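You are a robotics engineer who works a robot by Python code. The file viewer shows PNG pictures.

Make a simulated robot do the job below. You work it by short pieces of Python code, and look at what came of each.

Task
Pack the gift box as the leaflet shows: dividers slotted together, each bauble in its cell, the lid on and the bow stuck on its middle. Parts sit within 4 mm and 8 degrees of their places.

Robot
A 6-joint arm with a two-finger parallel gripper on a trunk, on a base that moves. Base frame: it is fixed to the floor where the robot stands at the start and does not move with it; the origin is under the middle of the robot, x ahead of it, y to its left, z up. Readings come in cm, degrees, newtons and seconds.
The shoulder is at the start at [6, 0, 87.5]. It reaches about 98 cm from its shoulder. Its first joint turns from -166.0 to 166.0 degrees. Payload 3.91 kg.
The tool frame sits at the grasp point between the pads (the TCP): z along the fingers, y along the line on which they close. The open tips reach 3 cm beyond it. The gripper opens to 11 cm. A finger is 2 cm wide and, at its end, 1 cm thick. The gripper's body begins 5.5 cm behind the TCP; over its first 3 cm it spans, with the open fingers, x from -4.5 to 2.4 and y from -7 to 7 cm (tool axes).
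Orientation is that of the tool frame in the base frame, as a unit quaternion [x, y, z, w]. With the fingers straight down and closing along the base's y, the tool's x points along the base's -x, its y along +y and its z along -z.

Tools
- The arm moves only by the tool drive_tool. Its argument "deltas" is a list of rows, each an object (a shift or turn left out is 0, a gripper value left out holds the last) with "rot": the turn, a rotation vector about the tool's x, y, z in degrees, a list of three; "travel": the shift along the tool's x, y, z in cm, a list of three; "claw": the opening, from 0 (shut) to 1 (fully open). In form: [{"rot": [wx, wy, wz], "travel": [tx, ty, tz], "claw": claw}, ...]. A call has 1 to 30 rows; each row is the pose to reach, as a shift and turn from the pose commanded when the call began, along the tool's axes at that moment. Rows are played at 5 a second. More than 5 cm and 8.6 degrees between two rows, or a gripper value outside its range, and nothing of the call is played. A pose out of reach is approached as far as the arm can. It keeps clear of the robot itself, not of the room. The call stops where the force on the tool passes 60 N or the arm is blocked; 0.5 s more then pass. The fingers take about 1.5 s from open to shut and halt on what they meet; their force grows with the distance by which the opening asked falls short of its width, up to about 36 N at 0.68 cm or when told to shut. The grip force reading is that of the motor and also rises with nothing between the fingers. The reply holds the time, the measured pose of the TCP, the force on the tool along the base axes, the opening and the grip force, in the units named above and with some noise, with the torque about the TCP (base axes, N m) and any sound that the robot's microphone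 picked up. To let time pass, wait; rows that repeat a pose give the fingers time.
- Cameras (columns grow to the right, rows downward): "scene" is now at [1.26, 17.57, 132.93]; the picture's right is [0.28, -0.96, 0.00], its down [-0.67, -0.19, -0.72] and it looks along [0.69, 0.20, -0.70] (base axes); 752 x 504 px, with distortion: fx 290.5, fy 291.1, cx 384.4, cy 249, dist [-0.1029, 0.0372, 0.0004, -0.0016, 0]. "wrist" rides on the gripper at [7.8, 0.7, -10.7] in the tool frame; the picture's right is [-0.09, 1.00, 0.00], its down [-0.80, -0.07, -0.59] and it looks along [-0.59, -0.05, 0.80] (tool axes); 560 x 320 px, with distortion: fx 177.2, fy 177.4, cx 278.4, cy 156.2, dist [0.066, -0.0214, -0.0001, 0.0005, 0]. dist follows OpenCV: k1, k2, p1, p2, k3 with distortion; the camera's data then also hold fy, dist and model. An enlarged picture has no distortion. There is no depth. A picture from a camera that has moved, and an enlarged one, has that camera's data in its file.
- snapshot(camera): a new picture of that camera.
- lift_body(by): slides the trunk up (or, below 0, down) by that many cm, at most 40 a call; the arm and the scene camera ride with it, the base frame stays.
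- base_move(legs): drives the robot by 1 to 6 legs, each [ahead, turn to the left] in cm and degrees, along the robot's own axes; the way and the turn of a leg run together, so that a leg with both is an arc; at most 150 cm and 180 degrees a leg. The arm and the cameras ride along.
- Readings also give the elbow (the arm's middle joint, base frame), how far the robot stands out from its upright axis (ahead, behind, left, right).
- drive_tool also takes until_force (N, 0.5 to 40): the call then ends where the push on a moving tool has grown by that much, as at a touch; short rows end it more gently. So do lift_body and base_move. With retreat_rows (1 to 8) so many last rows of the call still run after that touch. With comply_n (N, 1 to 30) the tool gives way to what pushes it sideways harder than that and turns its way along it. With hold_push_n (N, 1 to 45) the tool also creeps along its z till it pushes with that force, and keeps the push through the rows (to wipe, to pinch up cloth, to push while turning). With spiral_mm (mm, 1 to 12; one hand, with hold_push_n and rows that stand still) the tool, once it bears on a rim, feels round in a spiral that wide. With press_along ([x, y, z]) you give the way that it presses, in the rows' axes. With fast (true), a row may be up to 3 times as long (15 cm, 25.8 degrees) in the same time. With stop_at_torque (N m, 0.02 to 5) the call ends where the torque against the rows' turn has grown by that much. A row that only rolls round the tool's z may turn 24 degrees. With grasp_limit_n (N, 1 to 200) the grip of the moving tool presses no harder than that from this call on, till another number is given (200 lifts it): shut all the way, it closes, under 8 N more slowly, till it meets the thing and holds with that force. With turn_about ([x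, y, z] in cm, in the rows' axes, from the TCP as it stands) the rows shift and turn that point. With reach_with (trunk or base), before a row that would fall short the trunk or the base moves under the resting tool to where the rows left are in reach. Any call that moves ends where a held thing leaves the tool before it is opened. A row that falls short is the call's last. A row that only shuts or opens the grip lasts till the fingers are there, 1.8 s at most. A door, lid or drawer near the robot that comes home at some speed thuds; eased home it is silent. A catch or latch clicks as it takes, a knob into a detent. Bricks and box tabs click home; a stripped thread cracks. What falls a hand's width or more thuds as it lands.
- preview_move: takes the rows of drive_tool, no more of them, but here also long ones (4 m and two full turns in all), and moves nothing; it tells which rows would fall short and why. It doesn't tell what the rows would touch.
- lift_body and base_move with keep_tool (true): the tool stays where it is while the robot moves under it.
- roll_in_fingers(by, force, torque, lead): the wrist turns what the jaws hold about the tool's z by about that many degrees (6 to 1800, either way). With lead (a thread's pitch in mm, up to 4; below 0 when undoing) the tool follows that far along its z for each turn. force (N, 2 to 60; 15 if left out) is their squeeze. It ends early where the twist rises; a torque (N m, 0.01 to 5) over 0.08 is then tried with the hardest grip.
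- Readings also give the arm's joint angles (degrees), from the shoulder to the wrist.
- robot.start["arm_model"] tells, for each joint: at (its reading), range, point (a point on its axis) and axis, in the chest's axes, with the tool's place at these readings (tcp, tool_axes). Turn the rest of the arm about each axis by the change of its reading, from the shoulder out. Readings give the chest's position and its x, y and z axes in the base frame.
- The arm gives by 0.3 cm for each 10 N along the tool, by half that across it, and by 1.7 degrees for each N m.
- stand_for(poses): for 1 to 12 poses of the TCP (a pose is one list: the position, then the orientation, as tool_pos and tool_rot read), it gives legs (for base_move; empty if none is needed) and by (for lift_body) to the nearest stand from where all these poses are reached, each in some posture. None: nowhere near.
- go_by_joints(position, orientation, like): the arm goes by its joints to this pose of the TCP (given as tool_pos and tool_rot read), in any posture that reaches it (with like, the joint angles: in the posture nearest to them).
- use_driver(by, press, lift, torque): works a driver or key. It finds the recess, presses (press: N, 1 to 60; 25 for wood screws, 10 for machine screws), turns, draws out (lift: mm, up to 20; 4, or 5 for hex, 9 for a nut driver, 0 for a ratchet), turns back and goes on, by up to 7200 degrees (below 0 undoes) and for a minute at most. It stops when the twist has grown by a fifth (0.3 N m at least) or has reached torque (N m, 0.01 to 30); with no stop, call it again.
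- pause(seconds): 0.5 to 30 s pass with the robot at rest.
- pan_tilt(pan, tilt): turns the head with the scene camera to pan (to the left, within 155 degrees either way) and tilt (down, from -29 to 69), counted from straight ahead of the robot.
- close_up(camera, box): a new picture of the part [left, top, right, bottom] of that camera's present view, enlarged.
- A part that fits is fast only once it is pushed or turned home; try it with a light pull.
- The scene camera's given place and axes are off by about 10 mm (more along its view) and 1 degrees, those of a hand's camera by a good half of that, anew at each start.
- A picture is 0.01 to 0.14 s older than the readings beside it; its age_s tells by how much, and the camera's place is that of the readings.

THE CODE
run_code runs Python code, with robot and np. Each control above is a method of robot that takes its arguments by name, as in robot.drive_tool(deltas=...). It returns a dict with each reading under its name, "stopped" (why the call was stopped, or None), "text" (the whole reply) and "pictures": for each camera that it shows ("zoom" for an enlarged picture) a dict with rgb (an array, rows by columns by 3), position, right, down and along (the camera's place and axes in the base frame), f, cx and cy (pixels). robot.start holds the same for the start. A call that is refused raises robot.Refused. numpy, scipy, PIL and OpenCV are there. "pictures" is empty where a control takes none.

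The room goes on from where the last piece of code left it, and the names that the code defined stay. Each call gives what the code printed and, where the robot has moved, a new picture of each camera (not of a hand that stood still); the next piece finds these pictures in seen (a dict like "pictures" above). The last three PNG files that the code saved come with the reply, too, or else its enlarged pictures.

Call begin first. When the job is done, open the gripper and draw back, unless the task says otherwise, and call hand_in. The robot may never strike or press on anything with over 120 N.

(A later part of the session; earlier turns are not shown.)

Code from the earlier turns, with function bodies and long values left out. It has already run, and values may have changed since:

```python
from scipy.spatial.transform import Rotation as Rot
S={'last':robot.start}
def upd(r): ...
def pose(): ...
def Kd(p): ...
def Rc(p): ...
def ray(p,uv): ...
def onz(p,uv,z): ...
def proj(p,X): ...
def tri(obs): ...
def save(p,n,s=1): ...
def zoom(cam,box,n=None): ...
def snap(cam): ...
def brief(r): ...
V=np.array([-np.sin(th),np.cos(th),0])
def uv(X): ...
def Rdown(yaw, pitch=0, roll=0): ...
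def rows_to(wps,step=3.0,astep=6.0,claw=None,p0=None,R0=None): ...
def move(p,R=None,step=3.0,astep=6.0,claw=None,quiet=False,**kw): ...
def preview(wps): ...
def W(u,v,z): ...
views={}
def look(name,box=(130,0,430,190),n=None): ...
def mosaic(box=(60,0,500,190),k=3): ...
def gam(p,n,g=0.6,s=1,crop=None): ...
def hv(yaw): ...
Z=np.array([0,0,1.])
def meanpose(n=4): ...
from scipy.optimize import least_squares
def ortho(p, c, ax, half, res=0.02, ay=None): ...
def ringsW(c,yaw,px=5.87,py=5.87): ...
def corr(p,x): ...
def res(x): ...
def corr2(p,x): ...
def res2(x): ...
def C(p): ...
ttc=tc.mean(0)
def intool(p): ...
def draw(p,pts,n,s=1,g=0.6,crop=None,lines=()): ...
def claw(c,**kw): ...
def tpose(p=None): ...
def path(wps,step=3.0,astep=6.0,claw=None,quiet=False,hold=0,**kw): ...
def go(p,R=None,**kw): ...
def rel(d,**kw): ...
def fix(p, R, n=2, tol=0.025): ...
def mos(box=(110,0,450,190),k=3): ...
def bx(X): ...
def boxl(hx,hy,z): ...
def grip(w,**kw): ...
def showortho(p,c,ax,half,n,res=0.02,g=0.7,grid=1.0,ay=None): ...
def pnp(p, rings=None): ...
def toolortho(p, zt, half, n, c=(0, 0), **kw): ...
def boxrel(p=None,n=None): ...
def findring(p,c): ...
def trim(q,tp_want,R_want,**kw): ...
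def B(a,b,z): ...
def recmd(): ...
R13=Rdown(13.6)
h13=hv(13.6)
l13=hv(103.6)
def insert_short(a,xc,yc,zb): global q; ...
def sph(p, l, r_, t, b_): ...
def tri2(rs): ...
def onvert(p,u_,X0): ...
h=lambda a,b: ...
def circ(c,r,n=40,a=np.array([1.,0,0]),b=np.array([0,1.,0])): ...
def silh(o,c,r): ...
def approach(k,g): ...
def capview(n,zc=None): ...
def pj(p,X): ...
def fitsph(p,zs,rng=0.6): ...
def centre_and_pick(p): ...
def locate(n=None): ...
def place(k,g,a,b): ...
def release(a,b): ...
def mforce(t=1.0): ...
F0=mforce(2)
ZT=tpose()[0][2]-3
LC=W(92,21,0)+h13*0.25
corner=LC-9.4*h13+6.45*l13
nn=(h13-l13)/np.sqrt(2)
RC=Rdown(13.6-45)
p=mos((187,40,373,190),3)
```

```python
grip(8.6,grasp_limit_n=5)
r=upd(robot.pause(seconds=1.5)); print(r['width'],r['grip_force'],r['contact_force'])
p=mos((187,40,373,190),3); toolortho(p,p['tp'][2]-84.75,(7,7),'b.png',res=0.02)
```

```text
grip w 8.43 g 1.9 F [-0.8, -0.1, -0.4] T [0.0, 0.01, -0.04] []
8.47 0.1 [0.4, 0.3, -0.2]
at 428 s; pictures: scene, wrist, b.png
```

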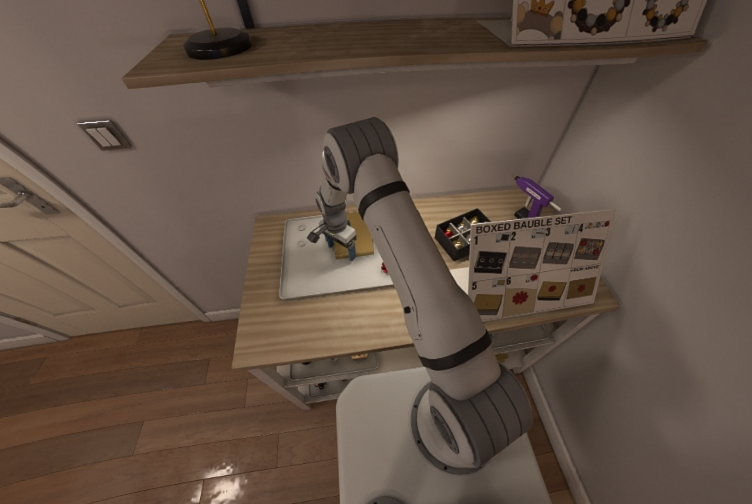

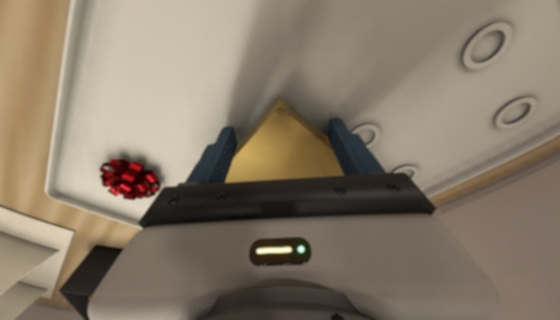

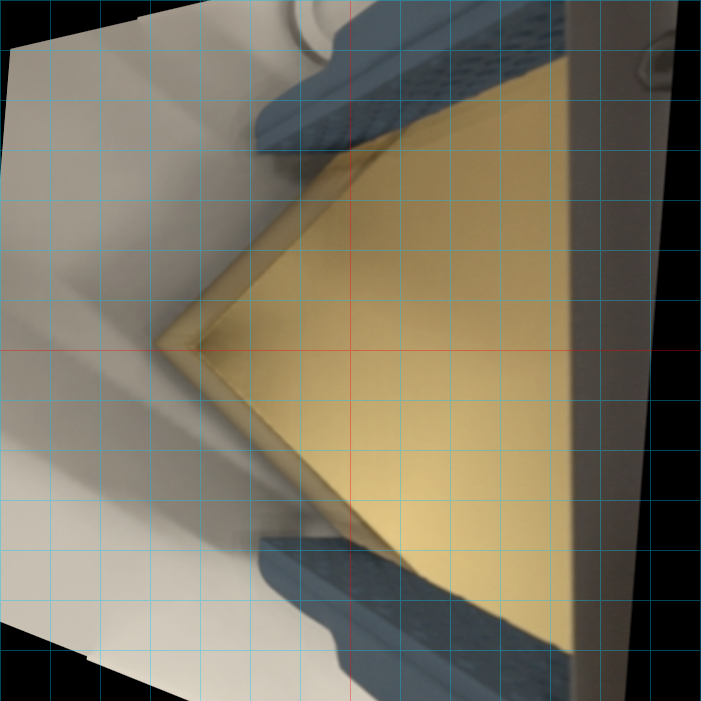

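```python
grip(11); rel(Z*10,step=2)
AM=robot.start['arm_model']; JI=[0,1,3,4,5,6]
AT=np.array(AM['at']);PTS=np.array(AM['point']);AX=np.array(AM['axis']);RG=np.array(AM['range'])[JI]
def chest():
    r=S['last']; return np.array(r['chest position']),np.array(r['chest axes']).T
def fk(q6,dz=0):
    R=np.eye(3);t=np.zeros(3);pts=[]
    for j,qq in zip(JI,q6):
        pts.append(R@PTS[j]+t)
        Rj=Rot.from_rotvec(AX[j]/np.linalg.norm(AX[j])*np.radians(qq-AT[j])).as_matrix()
        t=t+R@(PTS[j]-Rj@PTS[j]); R=R@Rj
    c,Rch=chest(); c=c+Z*dz
    return c+Rch@(R@np.array(AM['tcp'])+t),Rot.from_matrix(Rch@R@np.array(AM['tool_axes']).T),[c+Rch@x for x in pts]
def qnow(): return np.array(S['last']['joint angles'])[JI]
def ik(p,R,q0,dz=0):
    def e(q):
        a,b,_=fk(q,dz); return np.r_[a-p,(b*R.inv()).as_rotvec()*30,(q-q0)*1e-4]
    ff=least_squares(e,q0); return ff.x,np.linalg.norm(ff.fun[:6])
print(fk(qnow())[0],tpose()[0],qnow())
def Rside(head,al,s=1):
    z=hv(head)*np.cos(np.radians(al))-Z*np.sin(np.radians(al)); x=hv(head+90)*s
    return Rot.from_matrix(np.array([x,np.cross(z,x),z]).T)
def plan(s):
    wp=[]
    piv=W(92,21,83.5)+h13*11.0
    for th,al in ((0,60),(8,48),(16,35),(24,20),(30,8),(30,30)):
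        tip=piv+18.8*(-h13*np.cos(np.radians(th))+Z*np.sin(np.radians(th))); R=Rside(13.6,al,s); wp.append((tip-R.apply([0,0,3]),R))
    wp.append((W(82,20,102),Rside(13.6,25,s))); wp.append((W(84,14,102),Rside(-20,20,s))); wp.append((B(14,0,100),Rside(-57.7,15,s))); wp.append((B(11.3,0,91.5),Rside(-57.7,12,s))); wp.append((B(12.3,0,89),Rside(-57.7,25,s))); wp.append((B(17,0,92),Rside(-57.7,25,s)))
    return wp
for dz in (0,-20):
  for s in (1,-1):
    wp=plan(s)
    for q4,q5 in ((0,40),(100,40),(-100,40),(0,-40),(100,-40),(-100,-40)):
        pass
    sols=[]
    for q0 in ([-15,30,110,0,40,0],[-15,30,110,120,40,0],[-15,30,110,-120,40,0],[-15,30,110,0,-40,0],[-15,30,110,120,-40,0],[-15,30,110,-120,-40,0]):
        q,e=ik(*wp[0],np.array(q0,float),dz); q=(q+180)%360-180
        if e<.05 and not any(np.abs(q-x).max()<1 for x in sols): sols.append(q)
    for q in sols:
        print('dz',dz,'s',s)
        for i in range(len(wp)):
            a=wp[max(i-1,0)];b=wp[i]
            for t in (.25,.5,.75,1): q,e=ik(a[0]+(b[0]-a[0])*t,a[1]*Rot.from_rotvec((a[1].inv()*b[1]).as_rotvec()*t),q,dz)
            print('   ',np.round(q).astype(int),'OUT' if ((q<RG[:,0])|(q>RG[:,1])).any() or e>.1 else '')
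```

```text
grip w 10.97 g 0.1 F [0.4, -0.3, 0.4] T [0.01, 0.01, 0.01] []
pos [77.72 43.39 96.  ] err [-0.08  0.14 -0.11] rerr [-0.21  0.14 -0.  ] F [0.1, -0.1, -0.2] T [0.0, 0.03, 0.0] w 10.97 g 0.0 
[77.69 43.35 95.85] [77.72 43.39 96.  ] [-20.1  46.5  90.9  -0.6  42.7  64. ]
dz 0 s 1
    [-21  50 116  33 -17  75] 
    [-22  49 122  25 -34  84] 
    [-24  50 126  23 -51  88] 
    [-25  55 127  23 -71  91] 
    [-25  59 125  23 -86  92] 
    [-23  47 126  24 -53  87] 
    [-24  36 133  25 -55  85] 
    [-27  42 123  66 -63  75] 
    [-11  48 117  85 -73  75] 
    [ -8  62 111  80 -77  82] 
    [ -8  59 112  82 -63  80] 
    [-14  54 115  88 -64  79] 
dz 0 s 1
    [ -21   50  116 -147   17 -105] 
    [ -22   49  122 -155   34  -96] 
    [ -24   50  126 -157   51  -92] 
    [ -25   55  127 -157   71  -89] 
    [ -25   59  125 -157   86  -88] 
    [ -23   47  126 -156   53  -93] 
    [ -24   36  133 -155   55  -95] 
    [ -27   42  123 -114   63 -105] 
    [ -11   48  117  -95   73 -105] 
    [  -8   62  111 -100   77  -98] 
    [  -8   59  112  -98   63 -100] 
    [ -14   54  115  -92   64 -101] 
dz 0 s -1
    [ -21   50  116   33  -17 -105] 
    [-22  49 122  25 -34 -96] 
    [-24  50 126  23 -51 -92] 
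    [-25  55 127  23 -71 -89] 
    [-25  59 125  23 -86 -88] 
    [-23  47 126  24 -53 -93] 
    [-24  36 133  25 -55 -95] 
    [ -27   42  123   66  -63 -105] 
    [ -11   48  117   85  -73 -105] 
    [ -8  62 111  80 -77 -98] 
    [  -8   59  112   82  -63 -100] 
    [ -14   54  115   88  -64 -101] 
dz 0 s -1
    [ -21   50  116 -147   17   75] 
    [ -22   49  122 -155   34   84] 
    [ -24   50  126 -157   51   88] 
    [ -25   55  127 -157   71   91] 
    [ -25   59  125 -157   86   92] 
    [ -23   47  126 -156   53   87] 
    [ -24   36  133 -155   55   85] 
    [ -27   42  123 -114   63   75] 
    [-11  48 117 -95  73  75] 
    [  -8   62  111 -100   77   82] 
    [ -8  59 112 -98  63  80] 
    [-14  54 115 -92  64  79] 
dz -20 s 1
    [-21  25 118 -47  13 153] 
    [ -22   22  124 -112   15  219] OUT
    [ -24   21  129 -140   29  247] OUT
    [ -25   23  133 -150   49  258] OUT
    [ -25   28  134 -154   65  262] OUT
    [ -23   18  127 -140   30  245] OUT
    [ -24    8  130 -134   29  237] OUT
    [-27  17 120 -98  55 224] OUT
    [-11  23 118 -87  73 229] OUT
    [ -8  34 119 -95  74 243] OUT
    [ -8  32 119 -88  62 237] OUT
    [-14  28 120 -81  66 234] OUT
dz -20 s 1
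    [-21  25 118 133 -13 -27] 
    [-22  22 124  68 -15  39] 
    [-24  21 129  40 -29  67] 
    [-25  23 133  30 -49  78] 
    [-25  28 134  26 -65  82] 
    [-23  18 127  40 -30  65] 
    [-24   8 130  46 -29  57] 
    [-27  17 120  82 -55  44] 
    [-11  23 118  93 -73  49] 
    [ -8  34 119  85 -74  63] 
    [ -8  32 119  92 -62  57] 
    [-14  28 120  99 -66  54] 
dz -20 s -1
    [-21  25 118 -47  13 -27] 
    [ -22   22  124 -112   15   39] 
    [ -24   21  129 -140   29   67] 
    [ -25   23  133 -150   49   78] 
    [ -25   28  134 -154   65   82] 
    [ -23   18  127 -140   30   65] 
    [ -24    8  130 -134   29   57] 
    [-27  17 120 -98  55  44] 
    [-11  23 118 -87  73  49] 
    [ -8  34 119 -95  74  63] 
    [ -8  32 119 -88  62  57] 
    [-14  28 120 -81  66  54] 
dz -20 s -1
    [-21  25 118 133 -13 153] 
    [-22  22 124  68 -15 219] OUT
    [-24  21 129  40 -29 247] OUT
    [-25  23 133  30 -49 258] OUT
    [-25  28 134  26 -65 262] OUT
    [-23  18 127  40 -30 245] OUT
    [-24   8 130  46 -29 237] OUT
    [-27  17 120  82 -55 224] OUT
    [-11  23 118  93 -73 229] OUT
    [ -8  34 119  85 -74 243] OUT
    [ -8  32 119  92 -62 237] OUT
    [-14  28 120  99 -66 234] OUT
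at 431 s; pictures: scene, wrist
```

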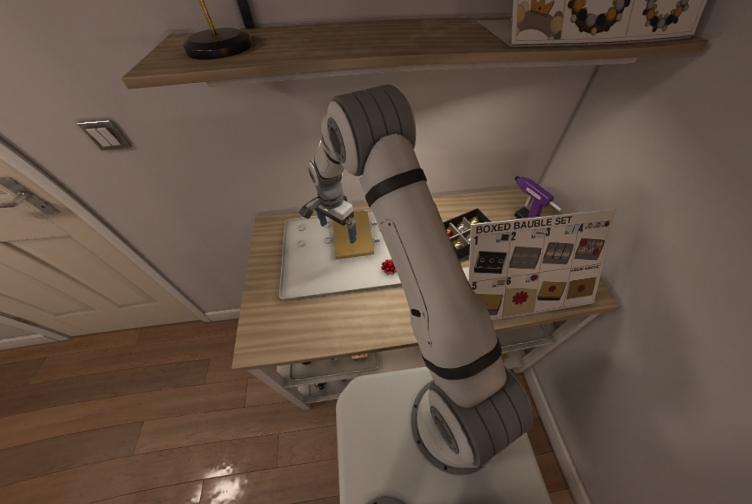

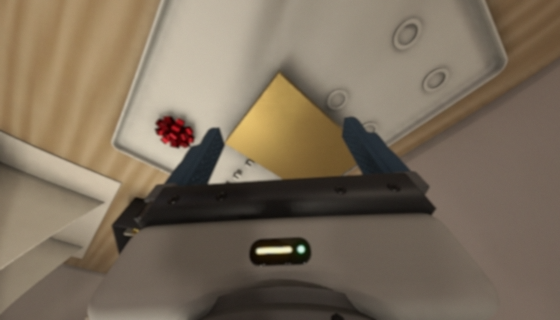

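```python
go(W(90,21,101),R13,astep=8,hold=2)
p=mos((150,0,410,160),4); views['L4']=p
showortho(p,W(92,21,84.75),h13,(13,9.5),'a.png',res=0.022,g=.8)
O=W(92,21,0)
def P(s,l,z): return O+h13*s+l13*l+Z*z
def sl(X): return np.array([(X-O)@h13,(X-O)@l13,X[2]])
go(W(80,21,100),Rdown(-76.4),astep=8,claw=1.2/11,hold=4)
Rg=Rside(13.6,62); pg=P(-13,0,97)
qg,e=ik(pg,Rg,np.array([-21,50,116,33,-17,75.])); q0=qnow(); print(q0,qg,e)
for t in np.linspace(0,1,6):
    a,b,pts=fk(q0+(qg-q0)*t); print(uv(a),uv(a+b.apply(ttc)),uv(pts[4]),uv(pts[2]))
```

```text
pos [ 82.85  41.02 100.75] err [-0.12  0.31 -0.25] rerr [ 0.01 -0.15  0.02] F [-0.4, -0.1, -0.1] T [-0.01, -0.03, -0.01] w 10.97 g 0.0 
pos [73.08 38.72 99.81] err [-0.15  0.27 -0.19] rerr [ 0.02  0.14 -0.1 ] F [0.9, -0.3, 0.0] T [-0.02, -0.02, 0.0] w 6.15 g 0.2 
[-18.2  36.  104.4   0.1  39.7 106.6] [-21.93  33.09 123.92  69.85 -10.07  38.68] 1.3614346217103062e-05
[79.92 21.15 99.78] [ 80.32  29.4  111.41] [ 79.97  21.15 120.28] [ 54.68  13.25 146.38]
[79.66 24.37 98.87] [ 78.66  30.75 111.59] [ 77.99  21.23 119.06] [ 54.28  13.48 146.65]
[79.93 26.04 98.4 ] [ 77.36  31.34 111.39] [ 75.93  21.23 117.92] [ 53.88  13.71 146.91]
[80.29 25.94 98.03] [ 76.26  31.25 110.65] [ 73.81  21.16 116.88] [ 53.47  13.92 147.17]
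[80.16 24.13 97.57] [ 75.19  30.51 109.32] [ 71.62  21.   115.94] [ 53.06  14.13 147.43]
[79.   20.86 97.  ] [ 73.88  29.06 107.49] [ 69.39  20.77 115.1 ] [ 52.65  14.32 147.69]
at 436 s; pictures: scene, wrist, a.png
```

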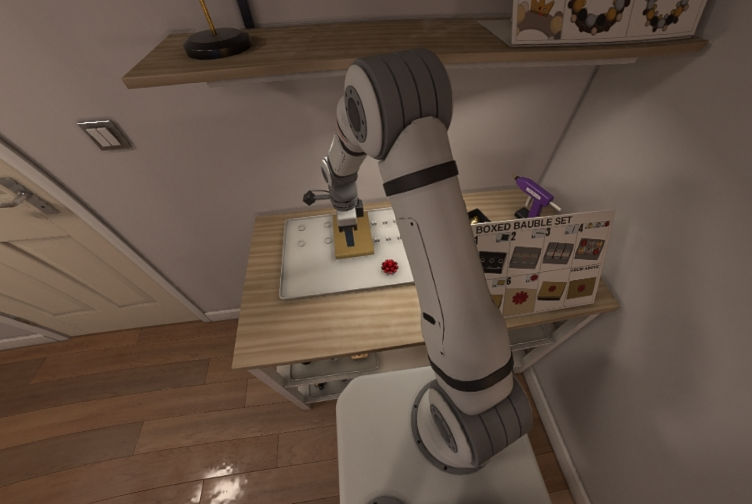

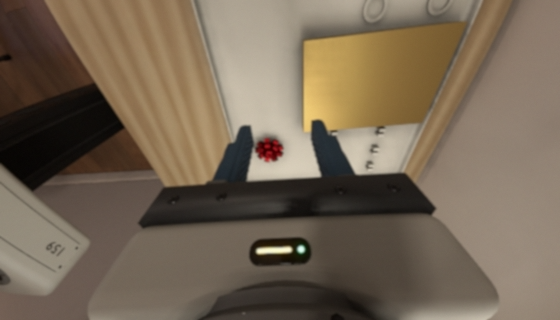

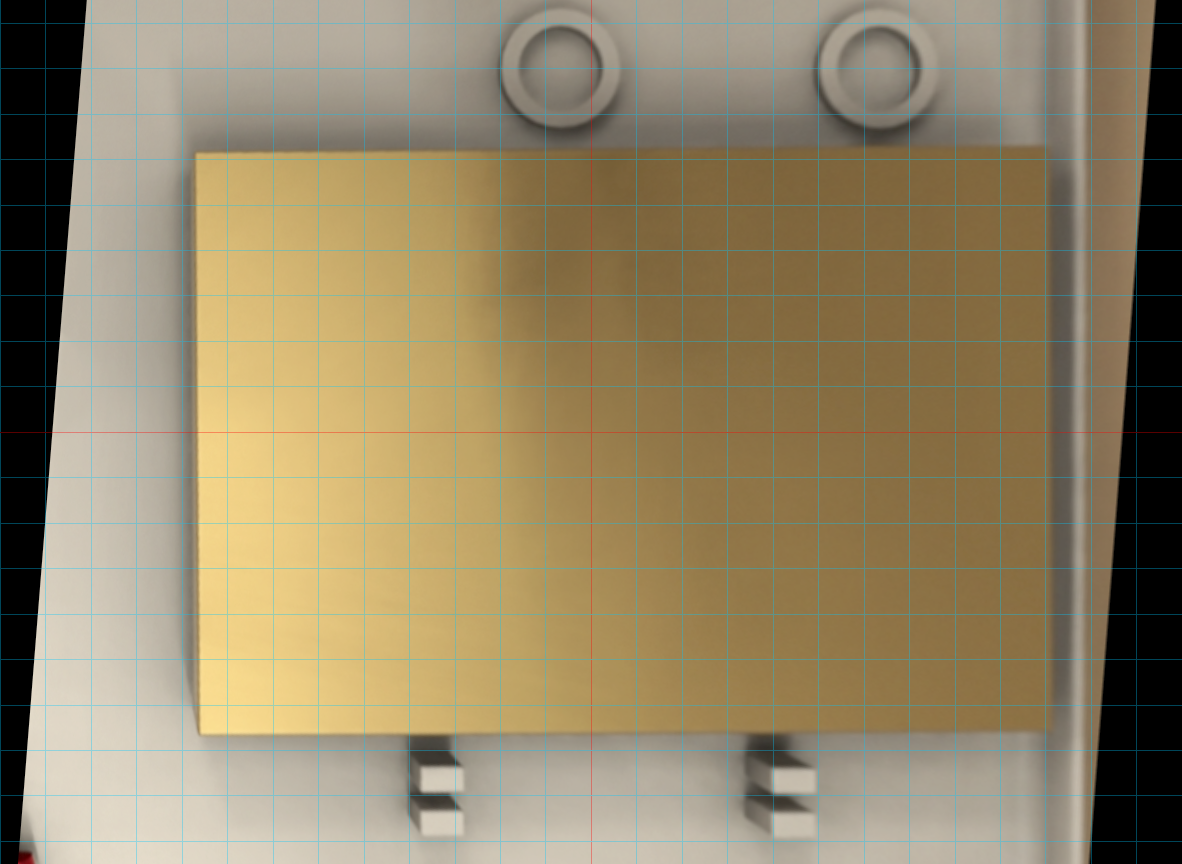

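```python
grip(1.0,grasp_limit_n=25)
AL0=56; Rg=Rside(13.6,AL0); pg=P(-13,-.37,95)
qg,e=ik(pg,Rg,np.array([-21,50,116,33,-17,75.])); like=[qg[0],qg[1],0,qg[2],qg[3],qg[4],qg[5]]
r=upd(robot.go_by_joints(position=[float(x) for x in pg],orientation=[float(x) for x in Rg.as_quat()],like=[float(x) for x in like])); print(r['text'])
S['cmd']=(pg,Rg)
go(P(-12.4,-.37,87.3),Rg,step=1.5,hold=2)
r=go(P(-12.4,-.37,85.3),Rg,step=.06,until_force=1.5)
tp,tR=tpose(); wd=r['width']
print('sharp low corner',sl(tp+tR.apply([0,-1-wd/2,3])),'round centre',sl(tp+tR.apply([0,-.6-wd/2,2.6])))
rel(Z*0.15,hold=2)
p=mos((210,60,396,190),4); gam(p,'a.png',g=.8)
```

```text
grip w 0.95 g 0.1 F [0.0, -0.9, -0.1] T [-0.02, 0.0, -0.02] []
clock: 441.1
tool_pos: [72.41, 37.76, 95.04]
tool_rot: [0.592, 0.751, 0.23, 0.178]
contact_force: [0.3, 0.8, -0.4]
ft_torque: [-0.02, -0.01, -0.02]
width: 0.95
grip_force: 0.0
joint angles: [-22.1, 36.4, 0.0, 126.9, 36.2, -19.1, 72.8]
elbow: [49.76, 26.88, 146.3]
trunk travel left (down, up): [-58.9, 2.1]
robot x, y, heading: [21.51, 10.55, 12.1]
stands out: [58.4, 26.0, 26.3, 26.3]
chest position: [21.49, 10.53, 116.23]
chest axes: [[0.9776, 0.2104, -0.0001], [-0.2104, 0.9776, -0.0001], [0.0001, 0.0001, 1.0]]
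head pan, tilt: [-8.0, 52.0]
pos [72.96 38.03 87.23] err [ 0.01  0.15 -0.07] rerr [ 0.35 -0.04 -0.01] F [0.3, 1.1, -0.2] T [0.0, 0.04, -0.03] w 0.95 g 0.1 
  >> ["stopped in row 29: the force on the tool changed by as much as was asked; the commanded pose now lies on the row's line, as far along as the tool got"]
pos [72.99 37.99 85.73] err [0. 0. 0.] rerr [0. 0. 0.] F [0.9, 0.6, 0.7] T [0.02, 0.02, 0.02] w 0.9 g 0.0 STOP
sharp low corner [-11.86  -0.28  82.43] round centre [-11.75  -0.28  82.99]
pos [73.05 37.81 85.91] err [ 0.05 -0.18  0.03] rerr [-0.1   0.03 -0.1 ] F [0.2, 0.2, -0.4] T [0.02, 0.01, 0.01] w 0.92 g 0.1
at 450 s; pictures: scene, wrist, a.png
```

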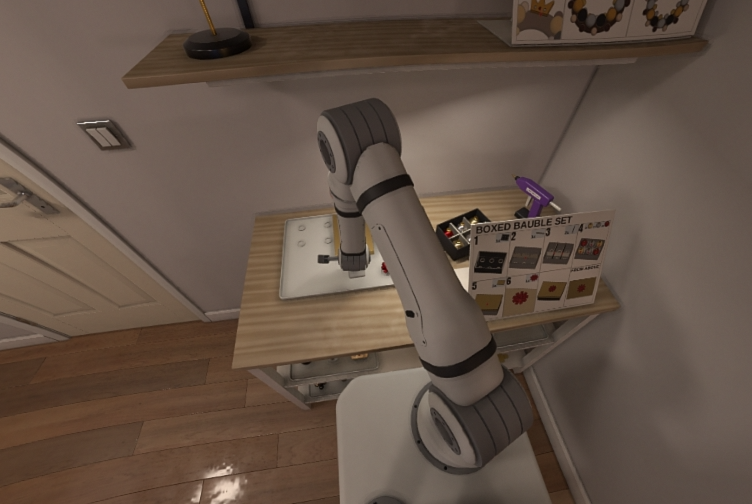

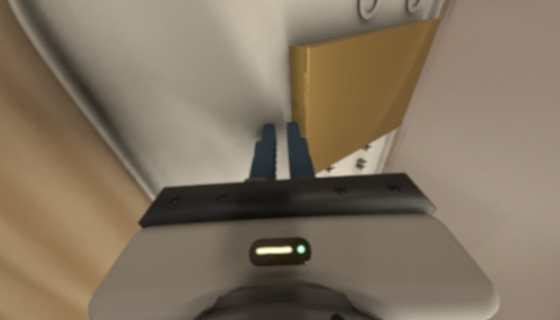

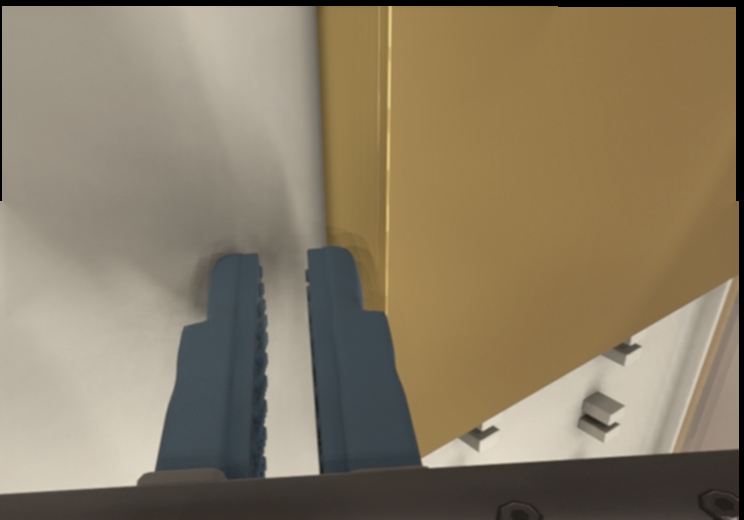

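```python
def tipU(tp,tR,w,outer=True): return tp+tR.apply([0,w/2+(1 if outer else 0),3])
tray0=zoom('scene',[270,195,430,305])
F0=mforce(1.5); print(F0)
r=rel(h13*1.5,step=.15,until_force=3,hold=1)
for i in range(8):
    r=rel(h13*.12,step=.04,quiet=True); F=mforce(0.8)-F0; tp,tR=tpose()
    print(sl(tipU(tp,tR,.92)),'Fs %.2f Fz %.2f'%(F@h13,F[2]))
    if F@h13<-3: break
tray1=zoom('scene',[270,195,430,305],'a.png')
```

```text
[-0.06 -0.05 -0.08]
pos [74.36 38.27 85.93] err [-0.09 -0.08  0.05] rerr [-0.22 -0.02 -0.06] F [-0.1, -0.1, 0.5] T [0.0, 0.01, -0.02] w 0.92 g 0.1 
[-7.83 -0.39 84.29] Fs -0.40 Fz 0.26
[-7.86 -0.38 84.28] Fs -0.65 Fz 0.56
[-7.59 -0.41 84.3 ] Fs -0.14 Fz 0.20
[-7.39 -0.39 84.16] Fs -0.76 Fz 0.61
[-7.36 -0.39 84.17] Fs -2.38 Fz 0.39
[-7.32 -0.36 84.11] Fs -3.76 Fz 0.51
at 463 s; pictures: scene, wrist, a.png
```

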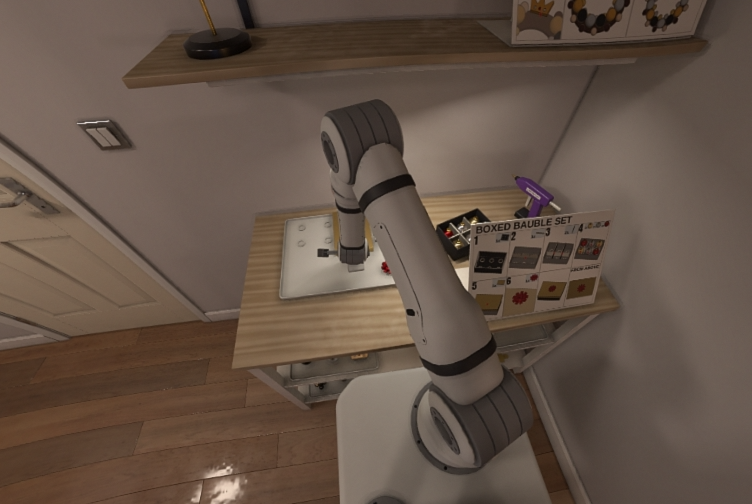

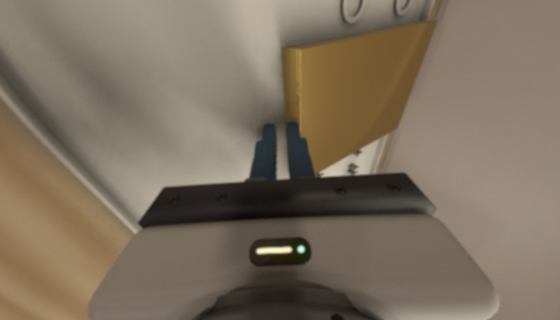

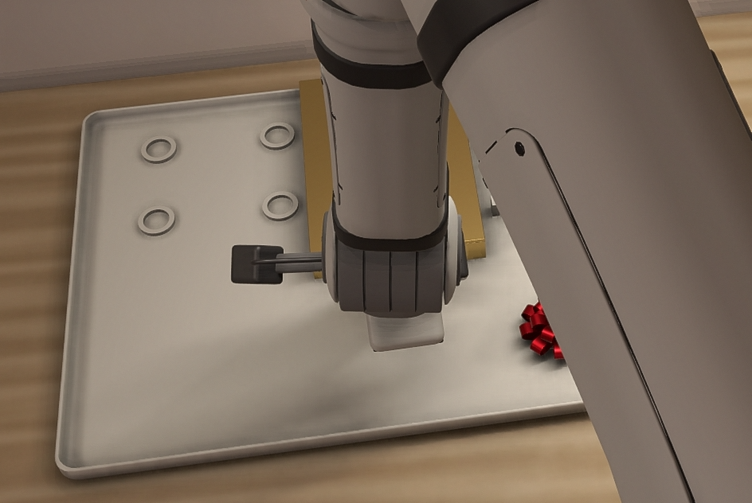

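```python
PIV=P(11.4,-.37,83.6); LS={'th':0.,'al':56.,'w':0.92}
def rotl(a): return Rot.from_rotvec(l13*np.radians(a))   # +: forward axis tips down
def radial():
    t=np.radians(LS['th']); return h13*np.cos(t)-Z*np.sin(t), h13*np.sin(t)+Z*np.cos(t)
def status(tag=''):
    F=mforce(0.6)-F0; d,n=radial(); tp,tR=tpose(); LS['P']=-F@d
    print(tag,'th %.1f al %.1f'%(LS['th'],LS['al']),'tip',sl(tipU(tp,tR,S['last']['width'],LS['al']>LS['th'])),'push %.2f tang %.2f lat %.2f'%(-F@d,F@n,F@l13),'w',S['last']['width'])
def arc(dth,dal,Pw=4.0,gain=0.025):
    p0,R0=S['cmd']; outer=(LS['al']+dal/2)>(LS['th']+dth/2)
    ct=np.array([0,LS['w']/2+(1 if outer else 0),3]); c0=p0+R0.apply(ct)
    dr=float(np.clip(gain*(Pw-LS['P']),-.12,.1)); wps=[]
    n=int(max(4,abs(dth)*2,abs(dal)*1.3))
    for i in range(1,n+1):
        f_=i/n; v=rotl(dth*f_).apply(c0-PIV); v=v*(1-dr*min(1,2*f_)/np.linalg.norm(v))
        R=rotl(dal*f_)*R0; wps.append((PIV+v-R.apply(ct),R))
    r=path(wps,quiet=True); LS['th']+=dth; LS['al']+=dal; status('dr %.2f'%dr)
    return r
status()
for i in range(3):
    arc(2,-1)
    if LS['P']>10 or LS['P']<.8: break
p=mos((210,0,470,190),3); gam(p,'a.png',g=.8)
```

```text
th 0.0 al 56.0 tip [-7.33 -0.37 84.11] push 3.56 tang 0.48 lat 1.26 w 0.9
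dr 0.01 th 2.0 al 55.0 tip [-7.3  -0.28 84.91] push 2.31 tang 0.13 lat 1.20 w 0.9
dr 0.04 th 4.0 al 54.0 tip [-7.27 -0.24 85.43] push 2.40 tang -0.05 lat 0.78 w 0.91
dr 0.04 th 6.0 al 53.0 tip [-7.06 -0.34 85.96] push 3.14 tang 0.04 lat 0.37 w 0.91
at 469 s; pictures: scene, wrist, a.png
```

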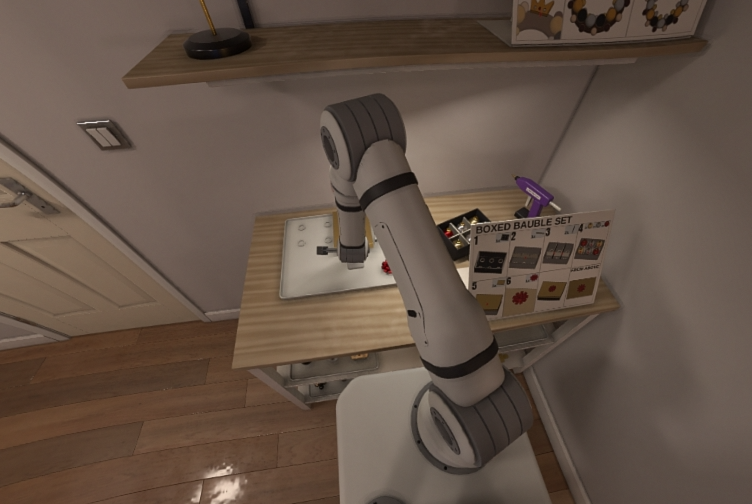

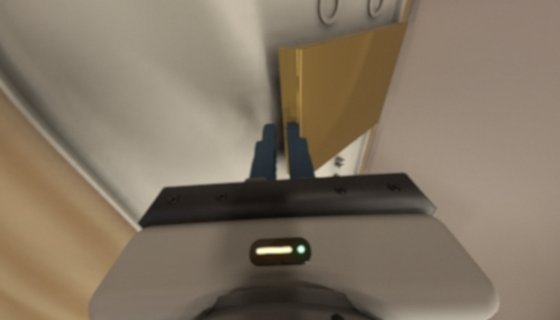

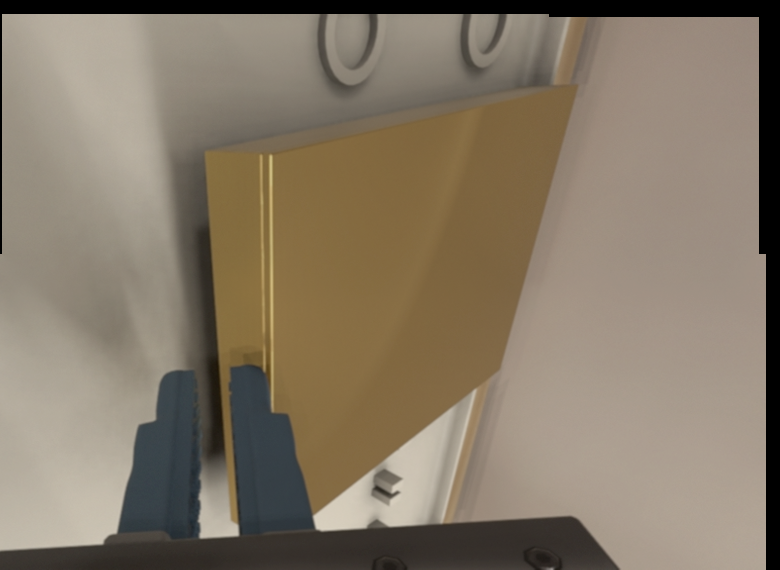

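```python
# lid frame: x along its length (away from the hand), y left, z up; origin at near face, bottom edge, middle
LL,LW,LH=18.8,12.9,2.3
LP={'NLb':(0,LW/2,0),'NLt':(0,LW/2,LH),'NRb':(0,-LW/2,0),'NRt':(0,-LW/2,LH),'FLt':(LL,LW/2,LH),'FRt':(LL,-LW/2,LH),'FLb':(LL,LW/2,0),'FRb':(LL,-LW/2,0)}
RLT=Rot.from_matrix(np.array([[0,0,1.],[1,0,0],[0,1,0]]).T)  # lid axes in the tool frame when aligned
def lidpnp(p,cl,beta=0):
    pt=intool(p)
    def T(x): return x[:3],Rot.from_rotvec(x[3:],degrees=True)*RLT
    def e(x):
        t,R=T(x); return np.concatenate([pj(pt,[t+R.apply(LP[k])])[0]-np.array(u) for k,u in cl.items()])
    ff=least_squares(e,np.r_[0,0,3,-beta,0,0]); t,R=T(ff.x)
    print('lid in tool: origin',t,'rot',ff.x[3:],'rms %.2f'%np.sqrt(np.mean(ff.fun**2))); return t,R
t,R=lidpnp(p,{'NLb':(206,152),'NLt':(272,154),'FLt':(577,85),'FRt':(500,371),'NRb':(232,521)},47)
print('upper outer corner in lid',R.inv().apply(np.array([0,1.46,3])-t))
for i in range(8):
    arc(2,-3.5,Pw=4.5)
    if LS['P']>12 or LS['P']<.8: break
p=mos((210,0,470,190),3); gam(p,'a.png',g=.8)
```

```text
lid in tool: origin [0.   0.32 4.26] rot [-47.13  -0.64  -0.49] rms 0.33
upper outer corner in lid [-0.02 -0.02  1.7 ]
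dr 0.03 th 8.0 al 49.5 tip [-7.06 -0.32 86.84] push 2.65 tang -0.20 lat 0.09 w 0.91
dr 0.05 th 10.0 al 46.0 tip [-6.8  -0.37 87.34] push 3.79 tang -0.50 lat -1.26 w 0.9
dr 0.02 th 12.0 al 42.5 tip [-6.59 -0.35 88.11] push 2.23 tang -0.29 lat 0.18 w 0.91
dr 0.06 th 14.0 al 39.0 tip [-6.41 -0.31 88.56] push 4.39 tang -0.03 lat -0.98 w 0.9
dr 0.00 th 16.0 al 35.5 tip [-6.26 -0.34 89.27] push 3.60 tang 0.31 lat -0.27 w 0.91
dr 0.02 th 18.0 al 32.0 tip [-5.96 -0.4  89.8 ] push 3.67 tang -0.02 lat 0.86 w 0.91
dr 0.02 th 20.0 al 28.5 tip [-5.76 -0.39 90.56] push 3.43 tang 0.22 lat -0.88 w 0.93
dr 0.03 th 22.0 al 25.0 tip [-5.49 -0.3  90.99] push 5.03 tang -0.11 lat 0.84 w 0.93
at 482 s; pictures: scene, wrist, a.png
```

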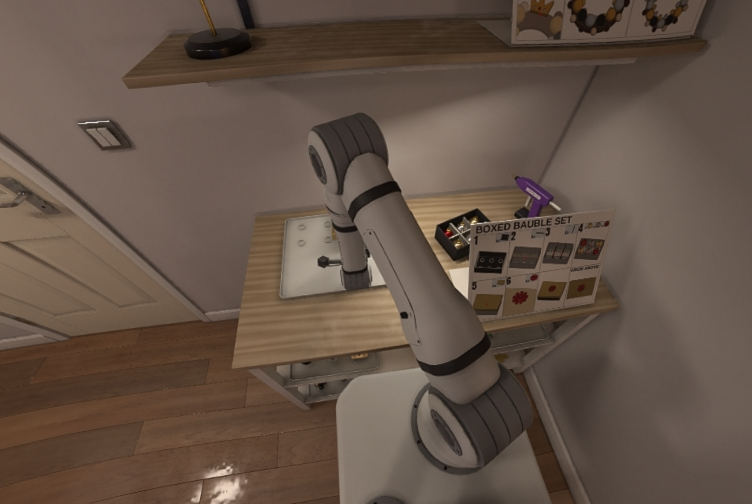

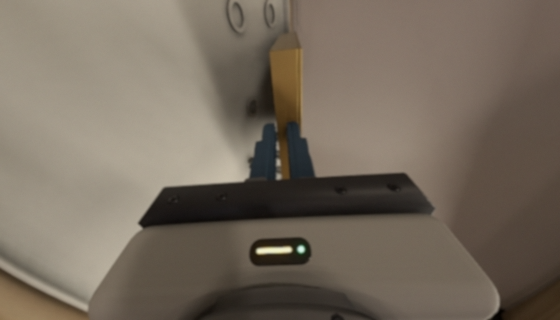

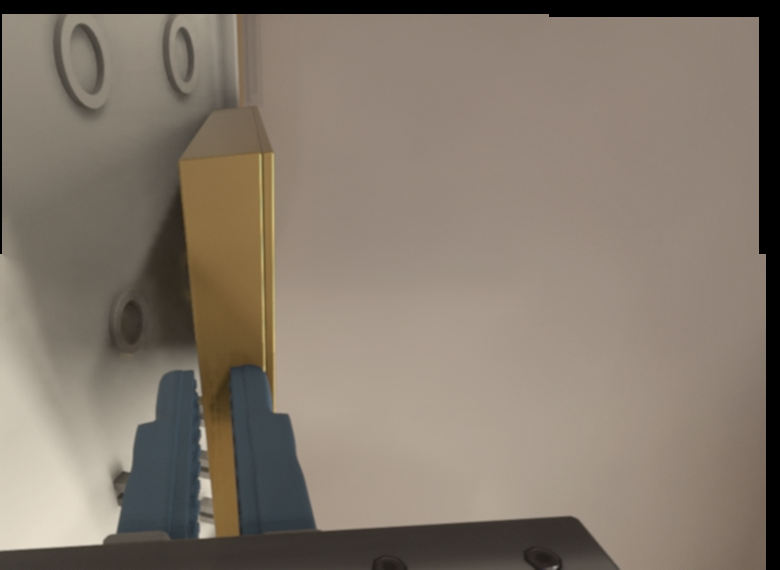

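```python
t,R=lidpnp(p,{'NLb':(180,160),'NLt':(274,153),'FLt':(258,106),'FLb':(212,111)},3)
print('upper outer corner in lid',R.inv().apply(np.array([0,1.46,3])-t))
grip(2.6); w=S['last']['width']; LS['th']+=np.degrees((w-LS['w'])/2/18.8); LS['w']=w; status()
for i in range(5):
    arc(1.4,-3.2,Pw=4.5)
    if LS['P']>14 or LS['P']<.8: break
p=mos((170,0,430,190),3); gam(p,'a.png',g=.8)
```

```text
lid in tool: origin [-0.01 -0.36  3.29] rot [-2.98 -0.38  0.22] rms 0.64
upper outer corner in lid [-0.2   0.01  1.83]
grip w 2.62 g 0.0 F [-2.6, 0.4, 0.5] T [-0.02, -0.04, -0.01] []
 th 24.6 al 25.0 tip [-5.16 -0.3  91.78] push 2.46 tang -0.38 lat 0.51 w 2.62
dr 0.05 th 26.0 al 21.8 tip [-5.43 -0.32 91.34] push 4.80 tang -0.53 lat -0.85 w 2.62
dr -0.01 th 27.4 al 18.6 tip [-5.07 -0.39 91.7 ] push 4.49 tang -0.11 lat -1.25 w 2.63
dr 0.00 th 28.8 al 15.4 tip [-5.03 -0.33 92.22] push 4.56 tang -0.34 lat 0.48 w 2.65
dr -0.00 th 30.2 al 12.2 tip [-4.78 -0.3  92.56] push 4.01 tang -0.12 lat 0.70 w 2.66
dr 0.01 th 31.6 al 9.0 tip [-4.5  -0.34 93.01] push 4.19 tang -0.11 lat 0.38 w 2.65
at 493 s; pictures: scene, wrist, a.png
```

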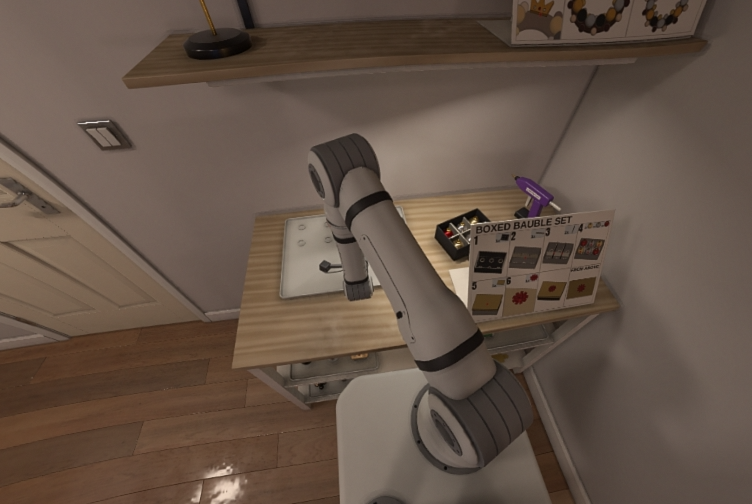

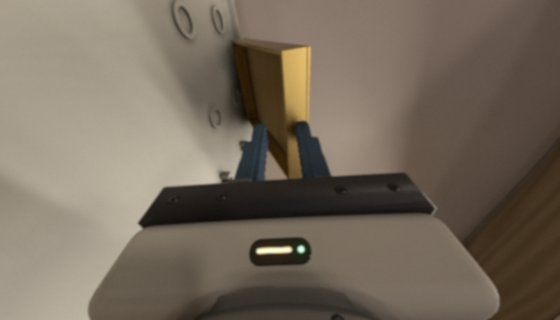

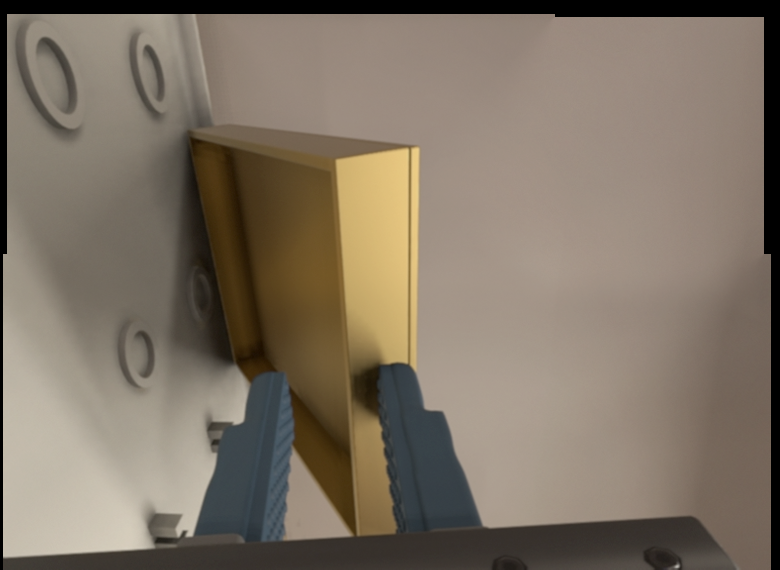

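```python
t,R=lidpnp(p,{'NLb':(335,159),'NLt':(419,147),'FLt':(229,125),'FLb':(189,131),'FRb':(235,362)},-22)
print('upper inner corner in lid',R.inv().apply(np.array([0,1.32,3])-t),'lower pad tip',R.inv().apply(np.array([0,-1.32,3])-t))
ref=snap('wrist')['rgb'][40:110,270:320].astype(float)
for i in range(7):
    d,n=radial(); rel(-d*0.045,quiet=True,hold=1); status()
    ch=np.abs(snap('wrist')['rgb'][40:110,270:320]-ref).mean(); print('change',ch)
    if ch>15: break
p=mos((170,0,430,190),3); gam(p,'a.png',g=.8)
```

```text
lid in tool: origin [-0.04  0.6   3.11] rot [23.18 -0.78 -0.33] rms 0.86
upper inner corner in lid [-0.39  0.03  0.62] lower pad tip [ 0.65  0.06 -1.81]
 th 31.6 al 9.0 tip [-4.53 -0.34 92.96] push 3.89 tang -0.03 lat 0.36 w 2.65
change 4.520666666666667
 th 31.6 al 9.0 tip [-4.52 -0.35 92.99] push 2.80 tang -0.35 lat 0.62 w 2.65
change 3.2622857142857145
 th 31.6 al 9.0 tip [-4.52 -0.35 92.99] push 2.60 tang -0.40 lat 0.07 w 2.65
change 3.3500952380952382
 th 31.6 al 9.0 tip [-4.46 -0.32 92.95] push 1.18 tang -0.20 lat 0.04 w 2.65
change 4.969428571428572
 th 31.6 al 9.0 tip [-4.48 -0.35 92.93] push 0.65 tang -0.44 lat -0.10 w 2.64
change 24.908571428571427
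at 498 s; pictures: scene, wrist, a.png
```

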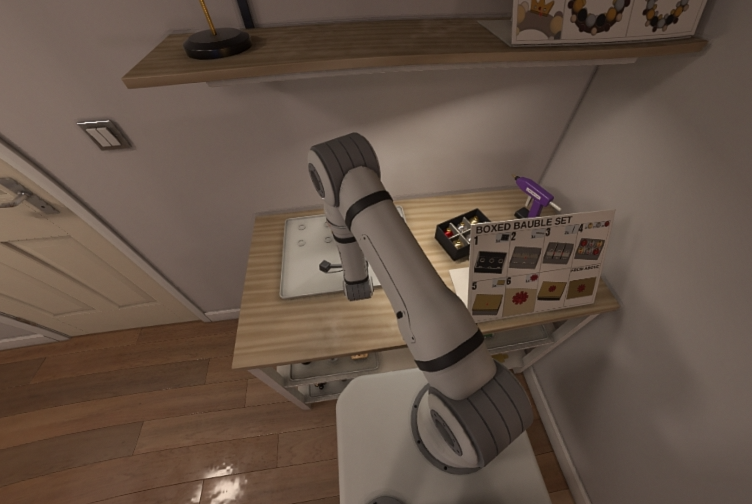

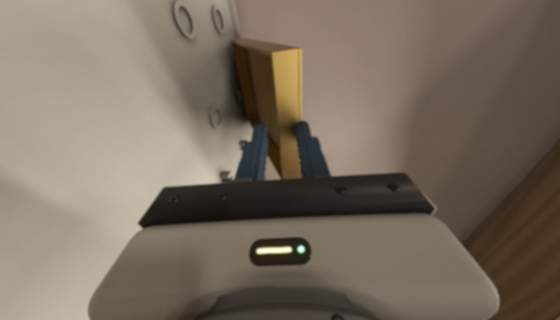

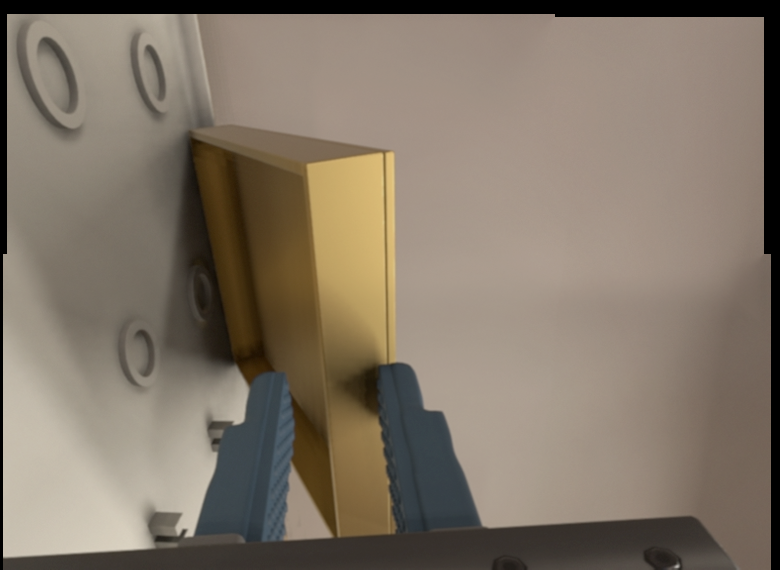

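```python
d,n=radial(); rel(-d*0.08+n*0.5,step=.08,hold=2); status()
p=mos((170,0,430,190),3); gam(p,'a.png',g=.8)
```

```text
pos [77.73 39.1  92.59] err [ 0.06 -0.02 -0.01] rerr [0.1  0.06 0.14] F [0.4, 0.1, -0.5] T [0.01, 0.02, -0.02] w 2.65 g 0.4 
 th 31.6 al 9.0 tip [-4.3  -0.3  93.43] push -0.30 tang -0.26 lat 0.01 w 2.65
at 501 s; pictures: scene, wrist, a.png
```

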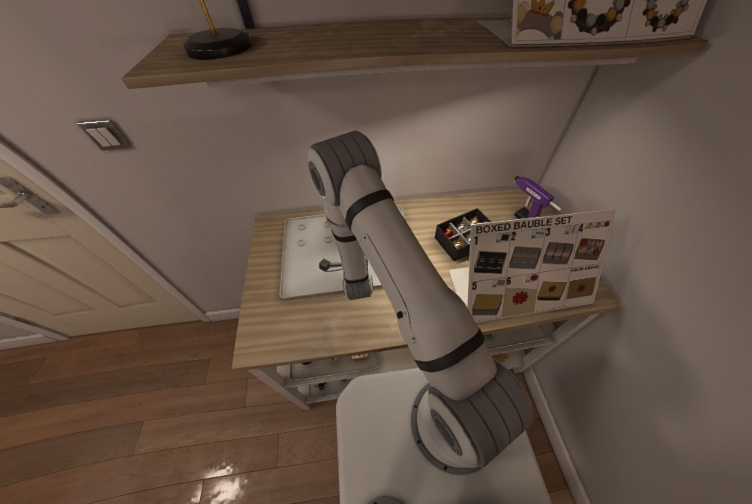

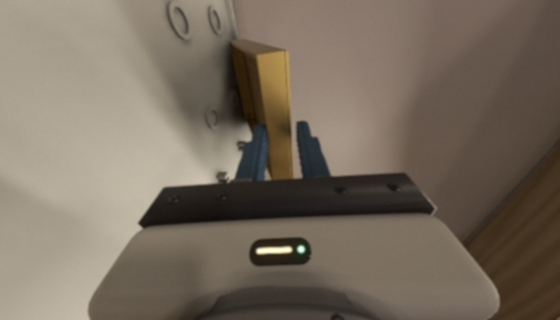

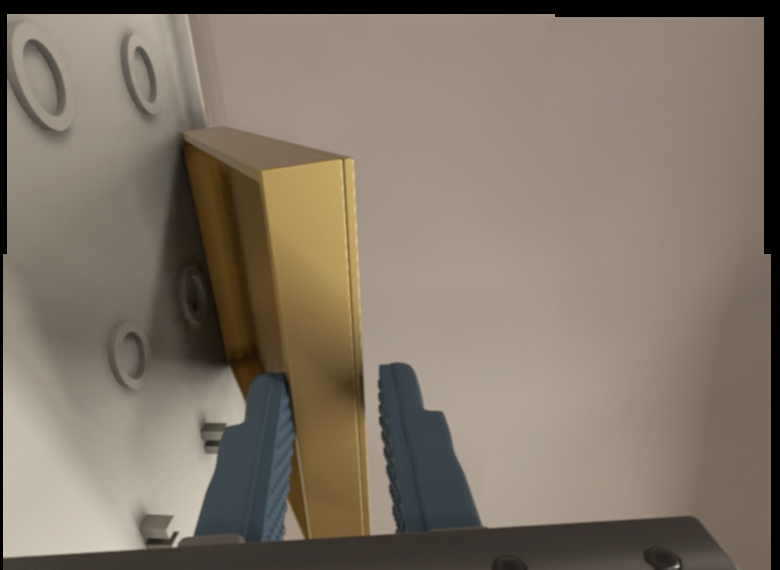

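```python
t,R=lidpnp(p,{'NLb':(261,171),'NLt':(353,158),'FLt':(222,127),'FLb':(183,133),'FRb':(229,360)},-18)
tp,tR=tpose(); th=np.degrees(np.arcsin(-(tR*R).apply([1,0,0])[2])); print('lid tilt',th, 'lower tip in lid',R.inv().apply(np.array([0,-1.28,3])-t))
ct=np.array([0,-1.32,2.2]); p0,R0=S['cmd']; c0=p0+R0.apply(ct); dal=th-LS['al']
wps=[(c0-(rotl(dal*f_)*R0).apply(ct),rotl(dal*f_)*R0) for f_ in np.linspace(0,1,19)[1:]]
path(wps,hold=1); LS['al']+=dal; LS['th']=th; status()
p=mos((170,0,430,190),4); gam(p,'a.png',g=.8)
```

```text
lid in tool: origin [-0.12 -1.19  2.94] rot [18.8  -0.71 -0.38] rms 1.40
lid tilt 27.813453757973345 lower tip in lid [ 0.08  0.12 -0.07]
pos [78.18 39.25 93.14] err [-0.11 -0.02 -0.01] rerr [-0.   -0.23  0.12] F [-0.6, -0.5, -0.5] T [-0.01, 0.02, -0.04] w 2.65 g 0.1 
 th 27.8 al 27.8 tip [-3.71 -0.27 92.93] push -0.43 tang -0.16 lat 0.01 w 2.65
at 505 s; pictures: scene, wrist, a.png
```

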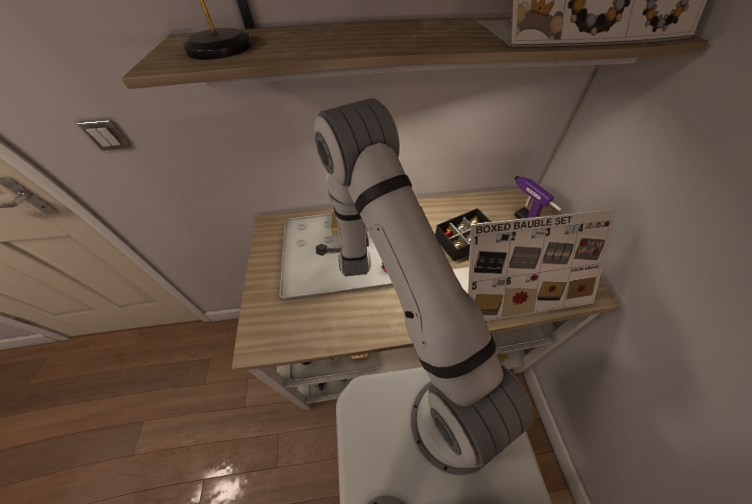

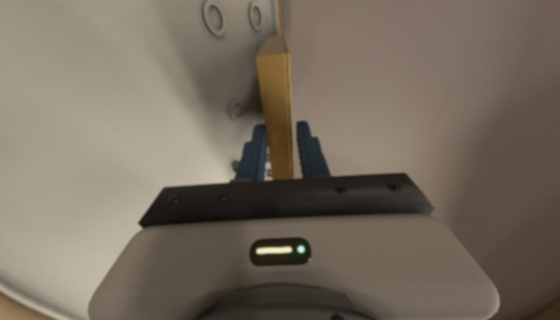

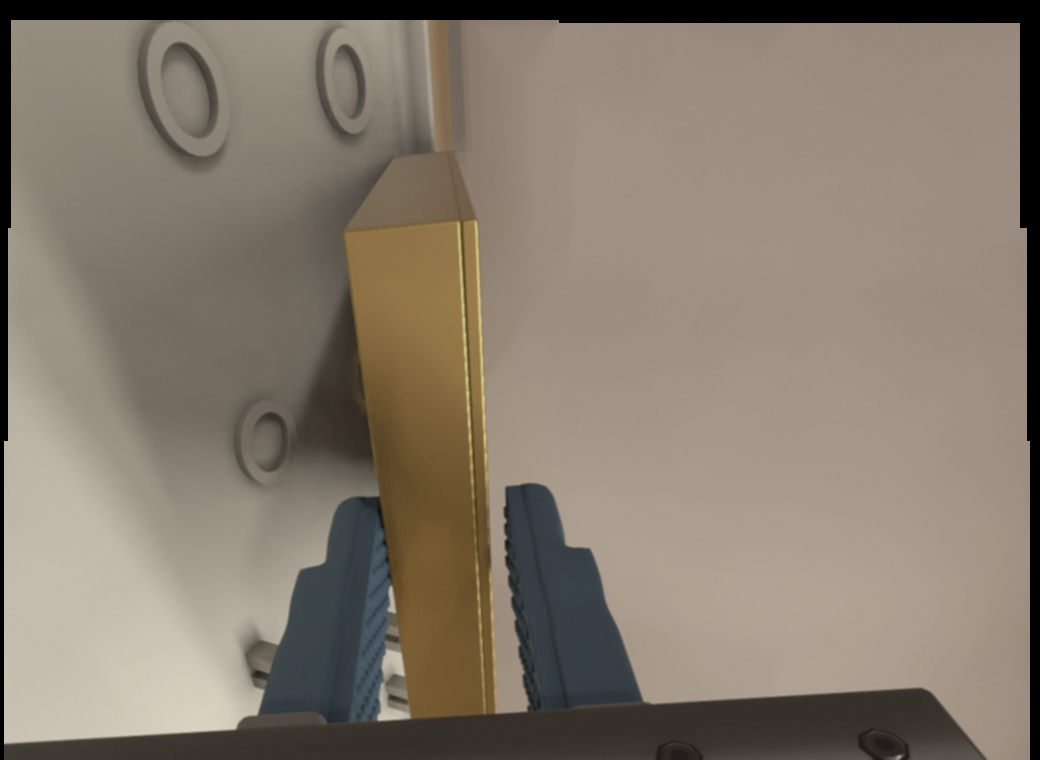

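```python
d,n=radial(); r=rel(d*0.7,step=.07,until_force=2.5,hold=1)
p=mos((170,0,430,190),4); gam(p,'a.png',g=.8)
grip(0,grasp_limit_n=20); status()
p=mos((170,0,430,190),4); gam(p,'b.png',g=.8)
```

```text
pos [78.92 39.28 92.78] err [ 0.03 -0.13 -0.05] rerr [ 0.01 -0.25  0.07] F [-0.3, 0.8, 0.7] T [0.01, -0.01, 0.01] w 2.65 g 0.6 
grip w 2.22 g 17.3 F [0.8, -0.9, 0.0] T [0.03, 0.05, -0.01] []
 th 27.8 al 27.8 tip [-2.92 -0.36 92.34] push 0.44 tang 0.26 lat 0.09 w 2.22
at 509 s; pictures: scene, wrist, a.png, b.png
```

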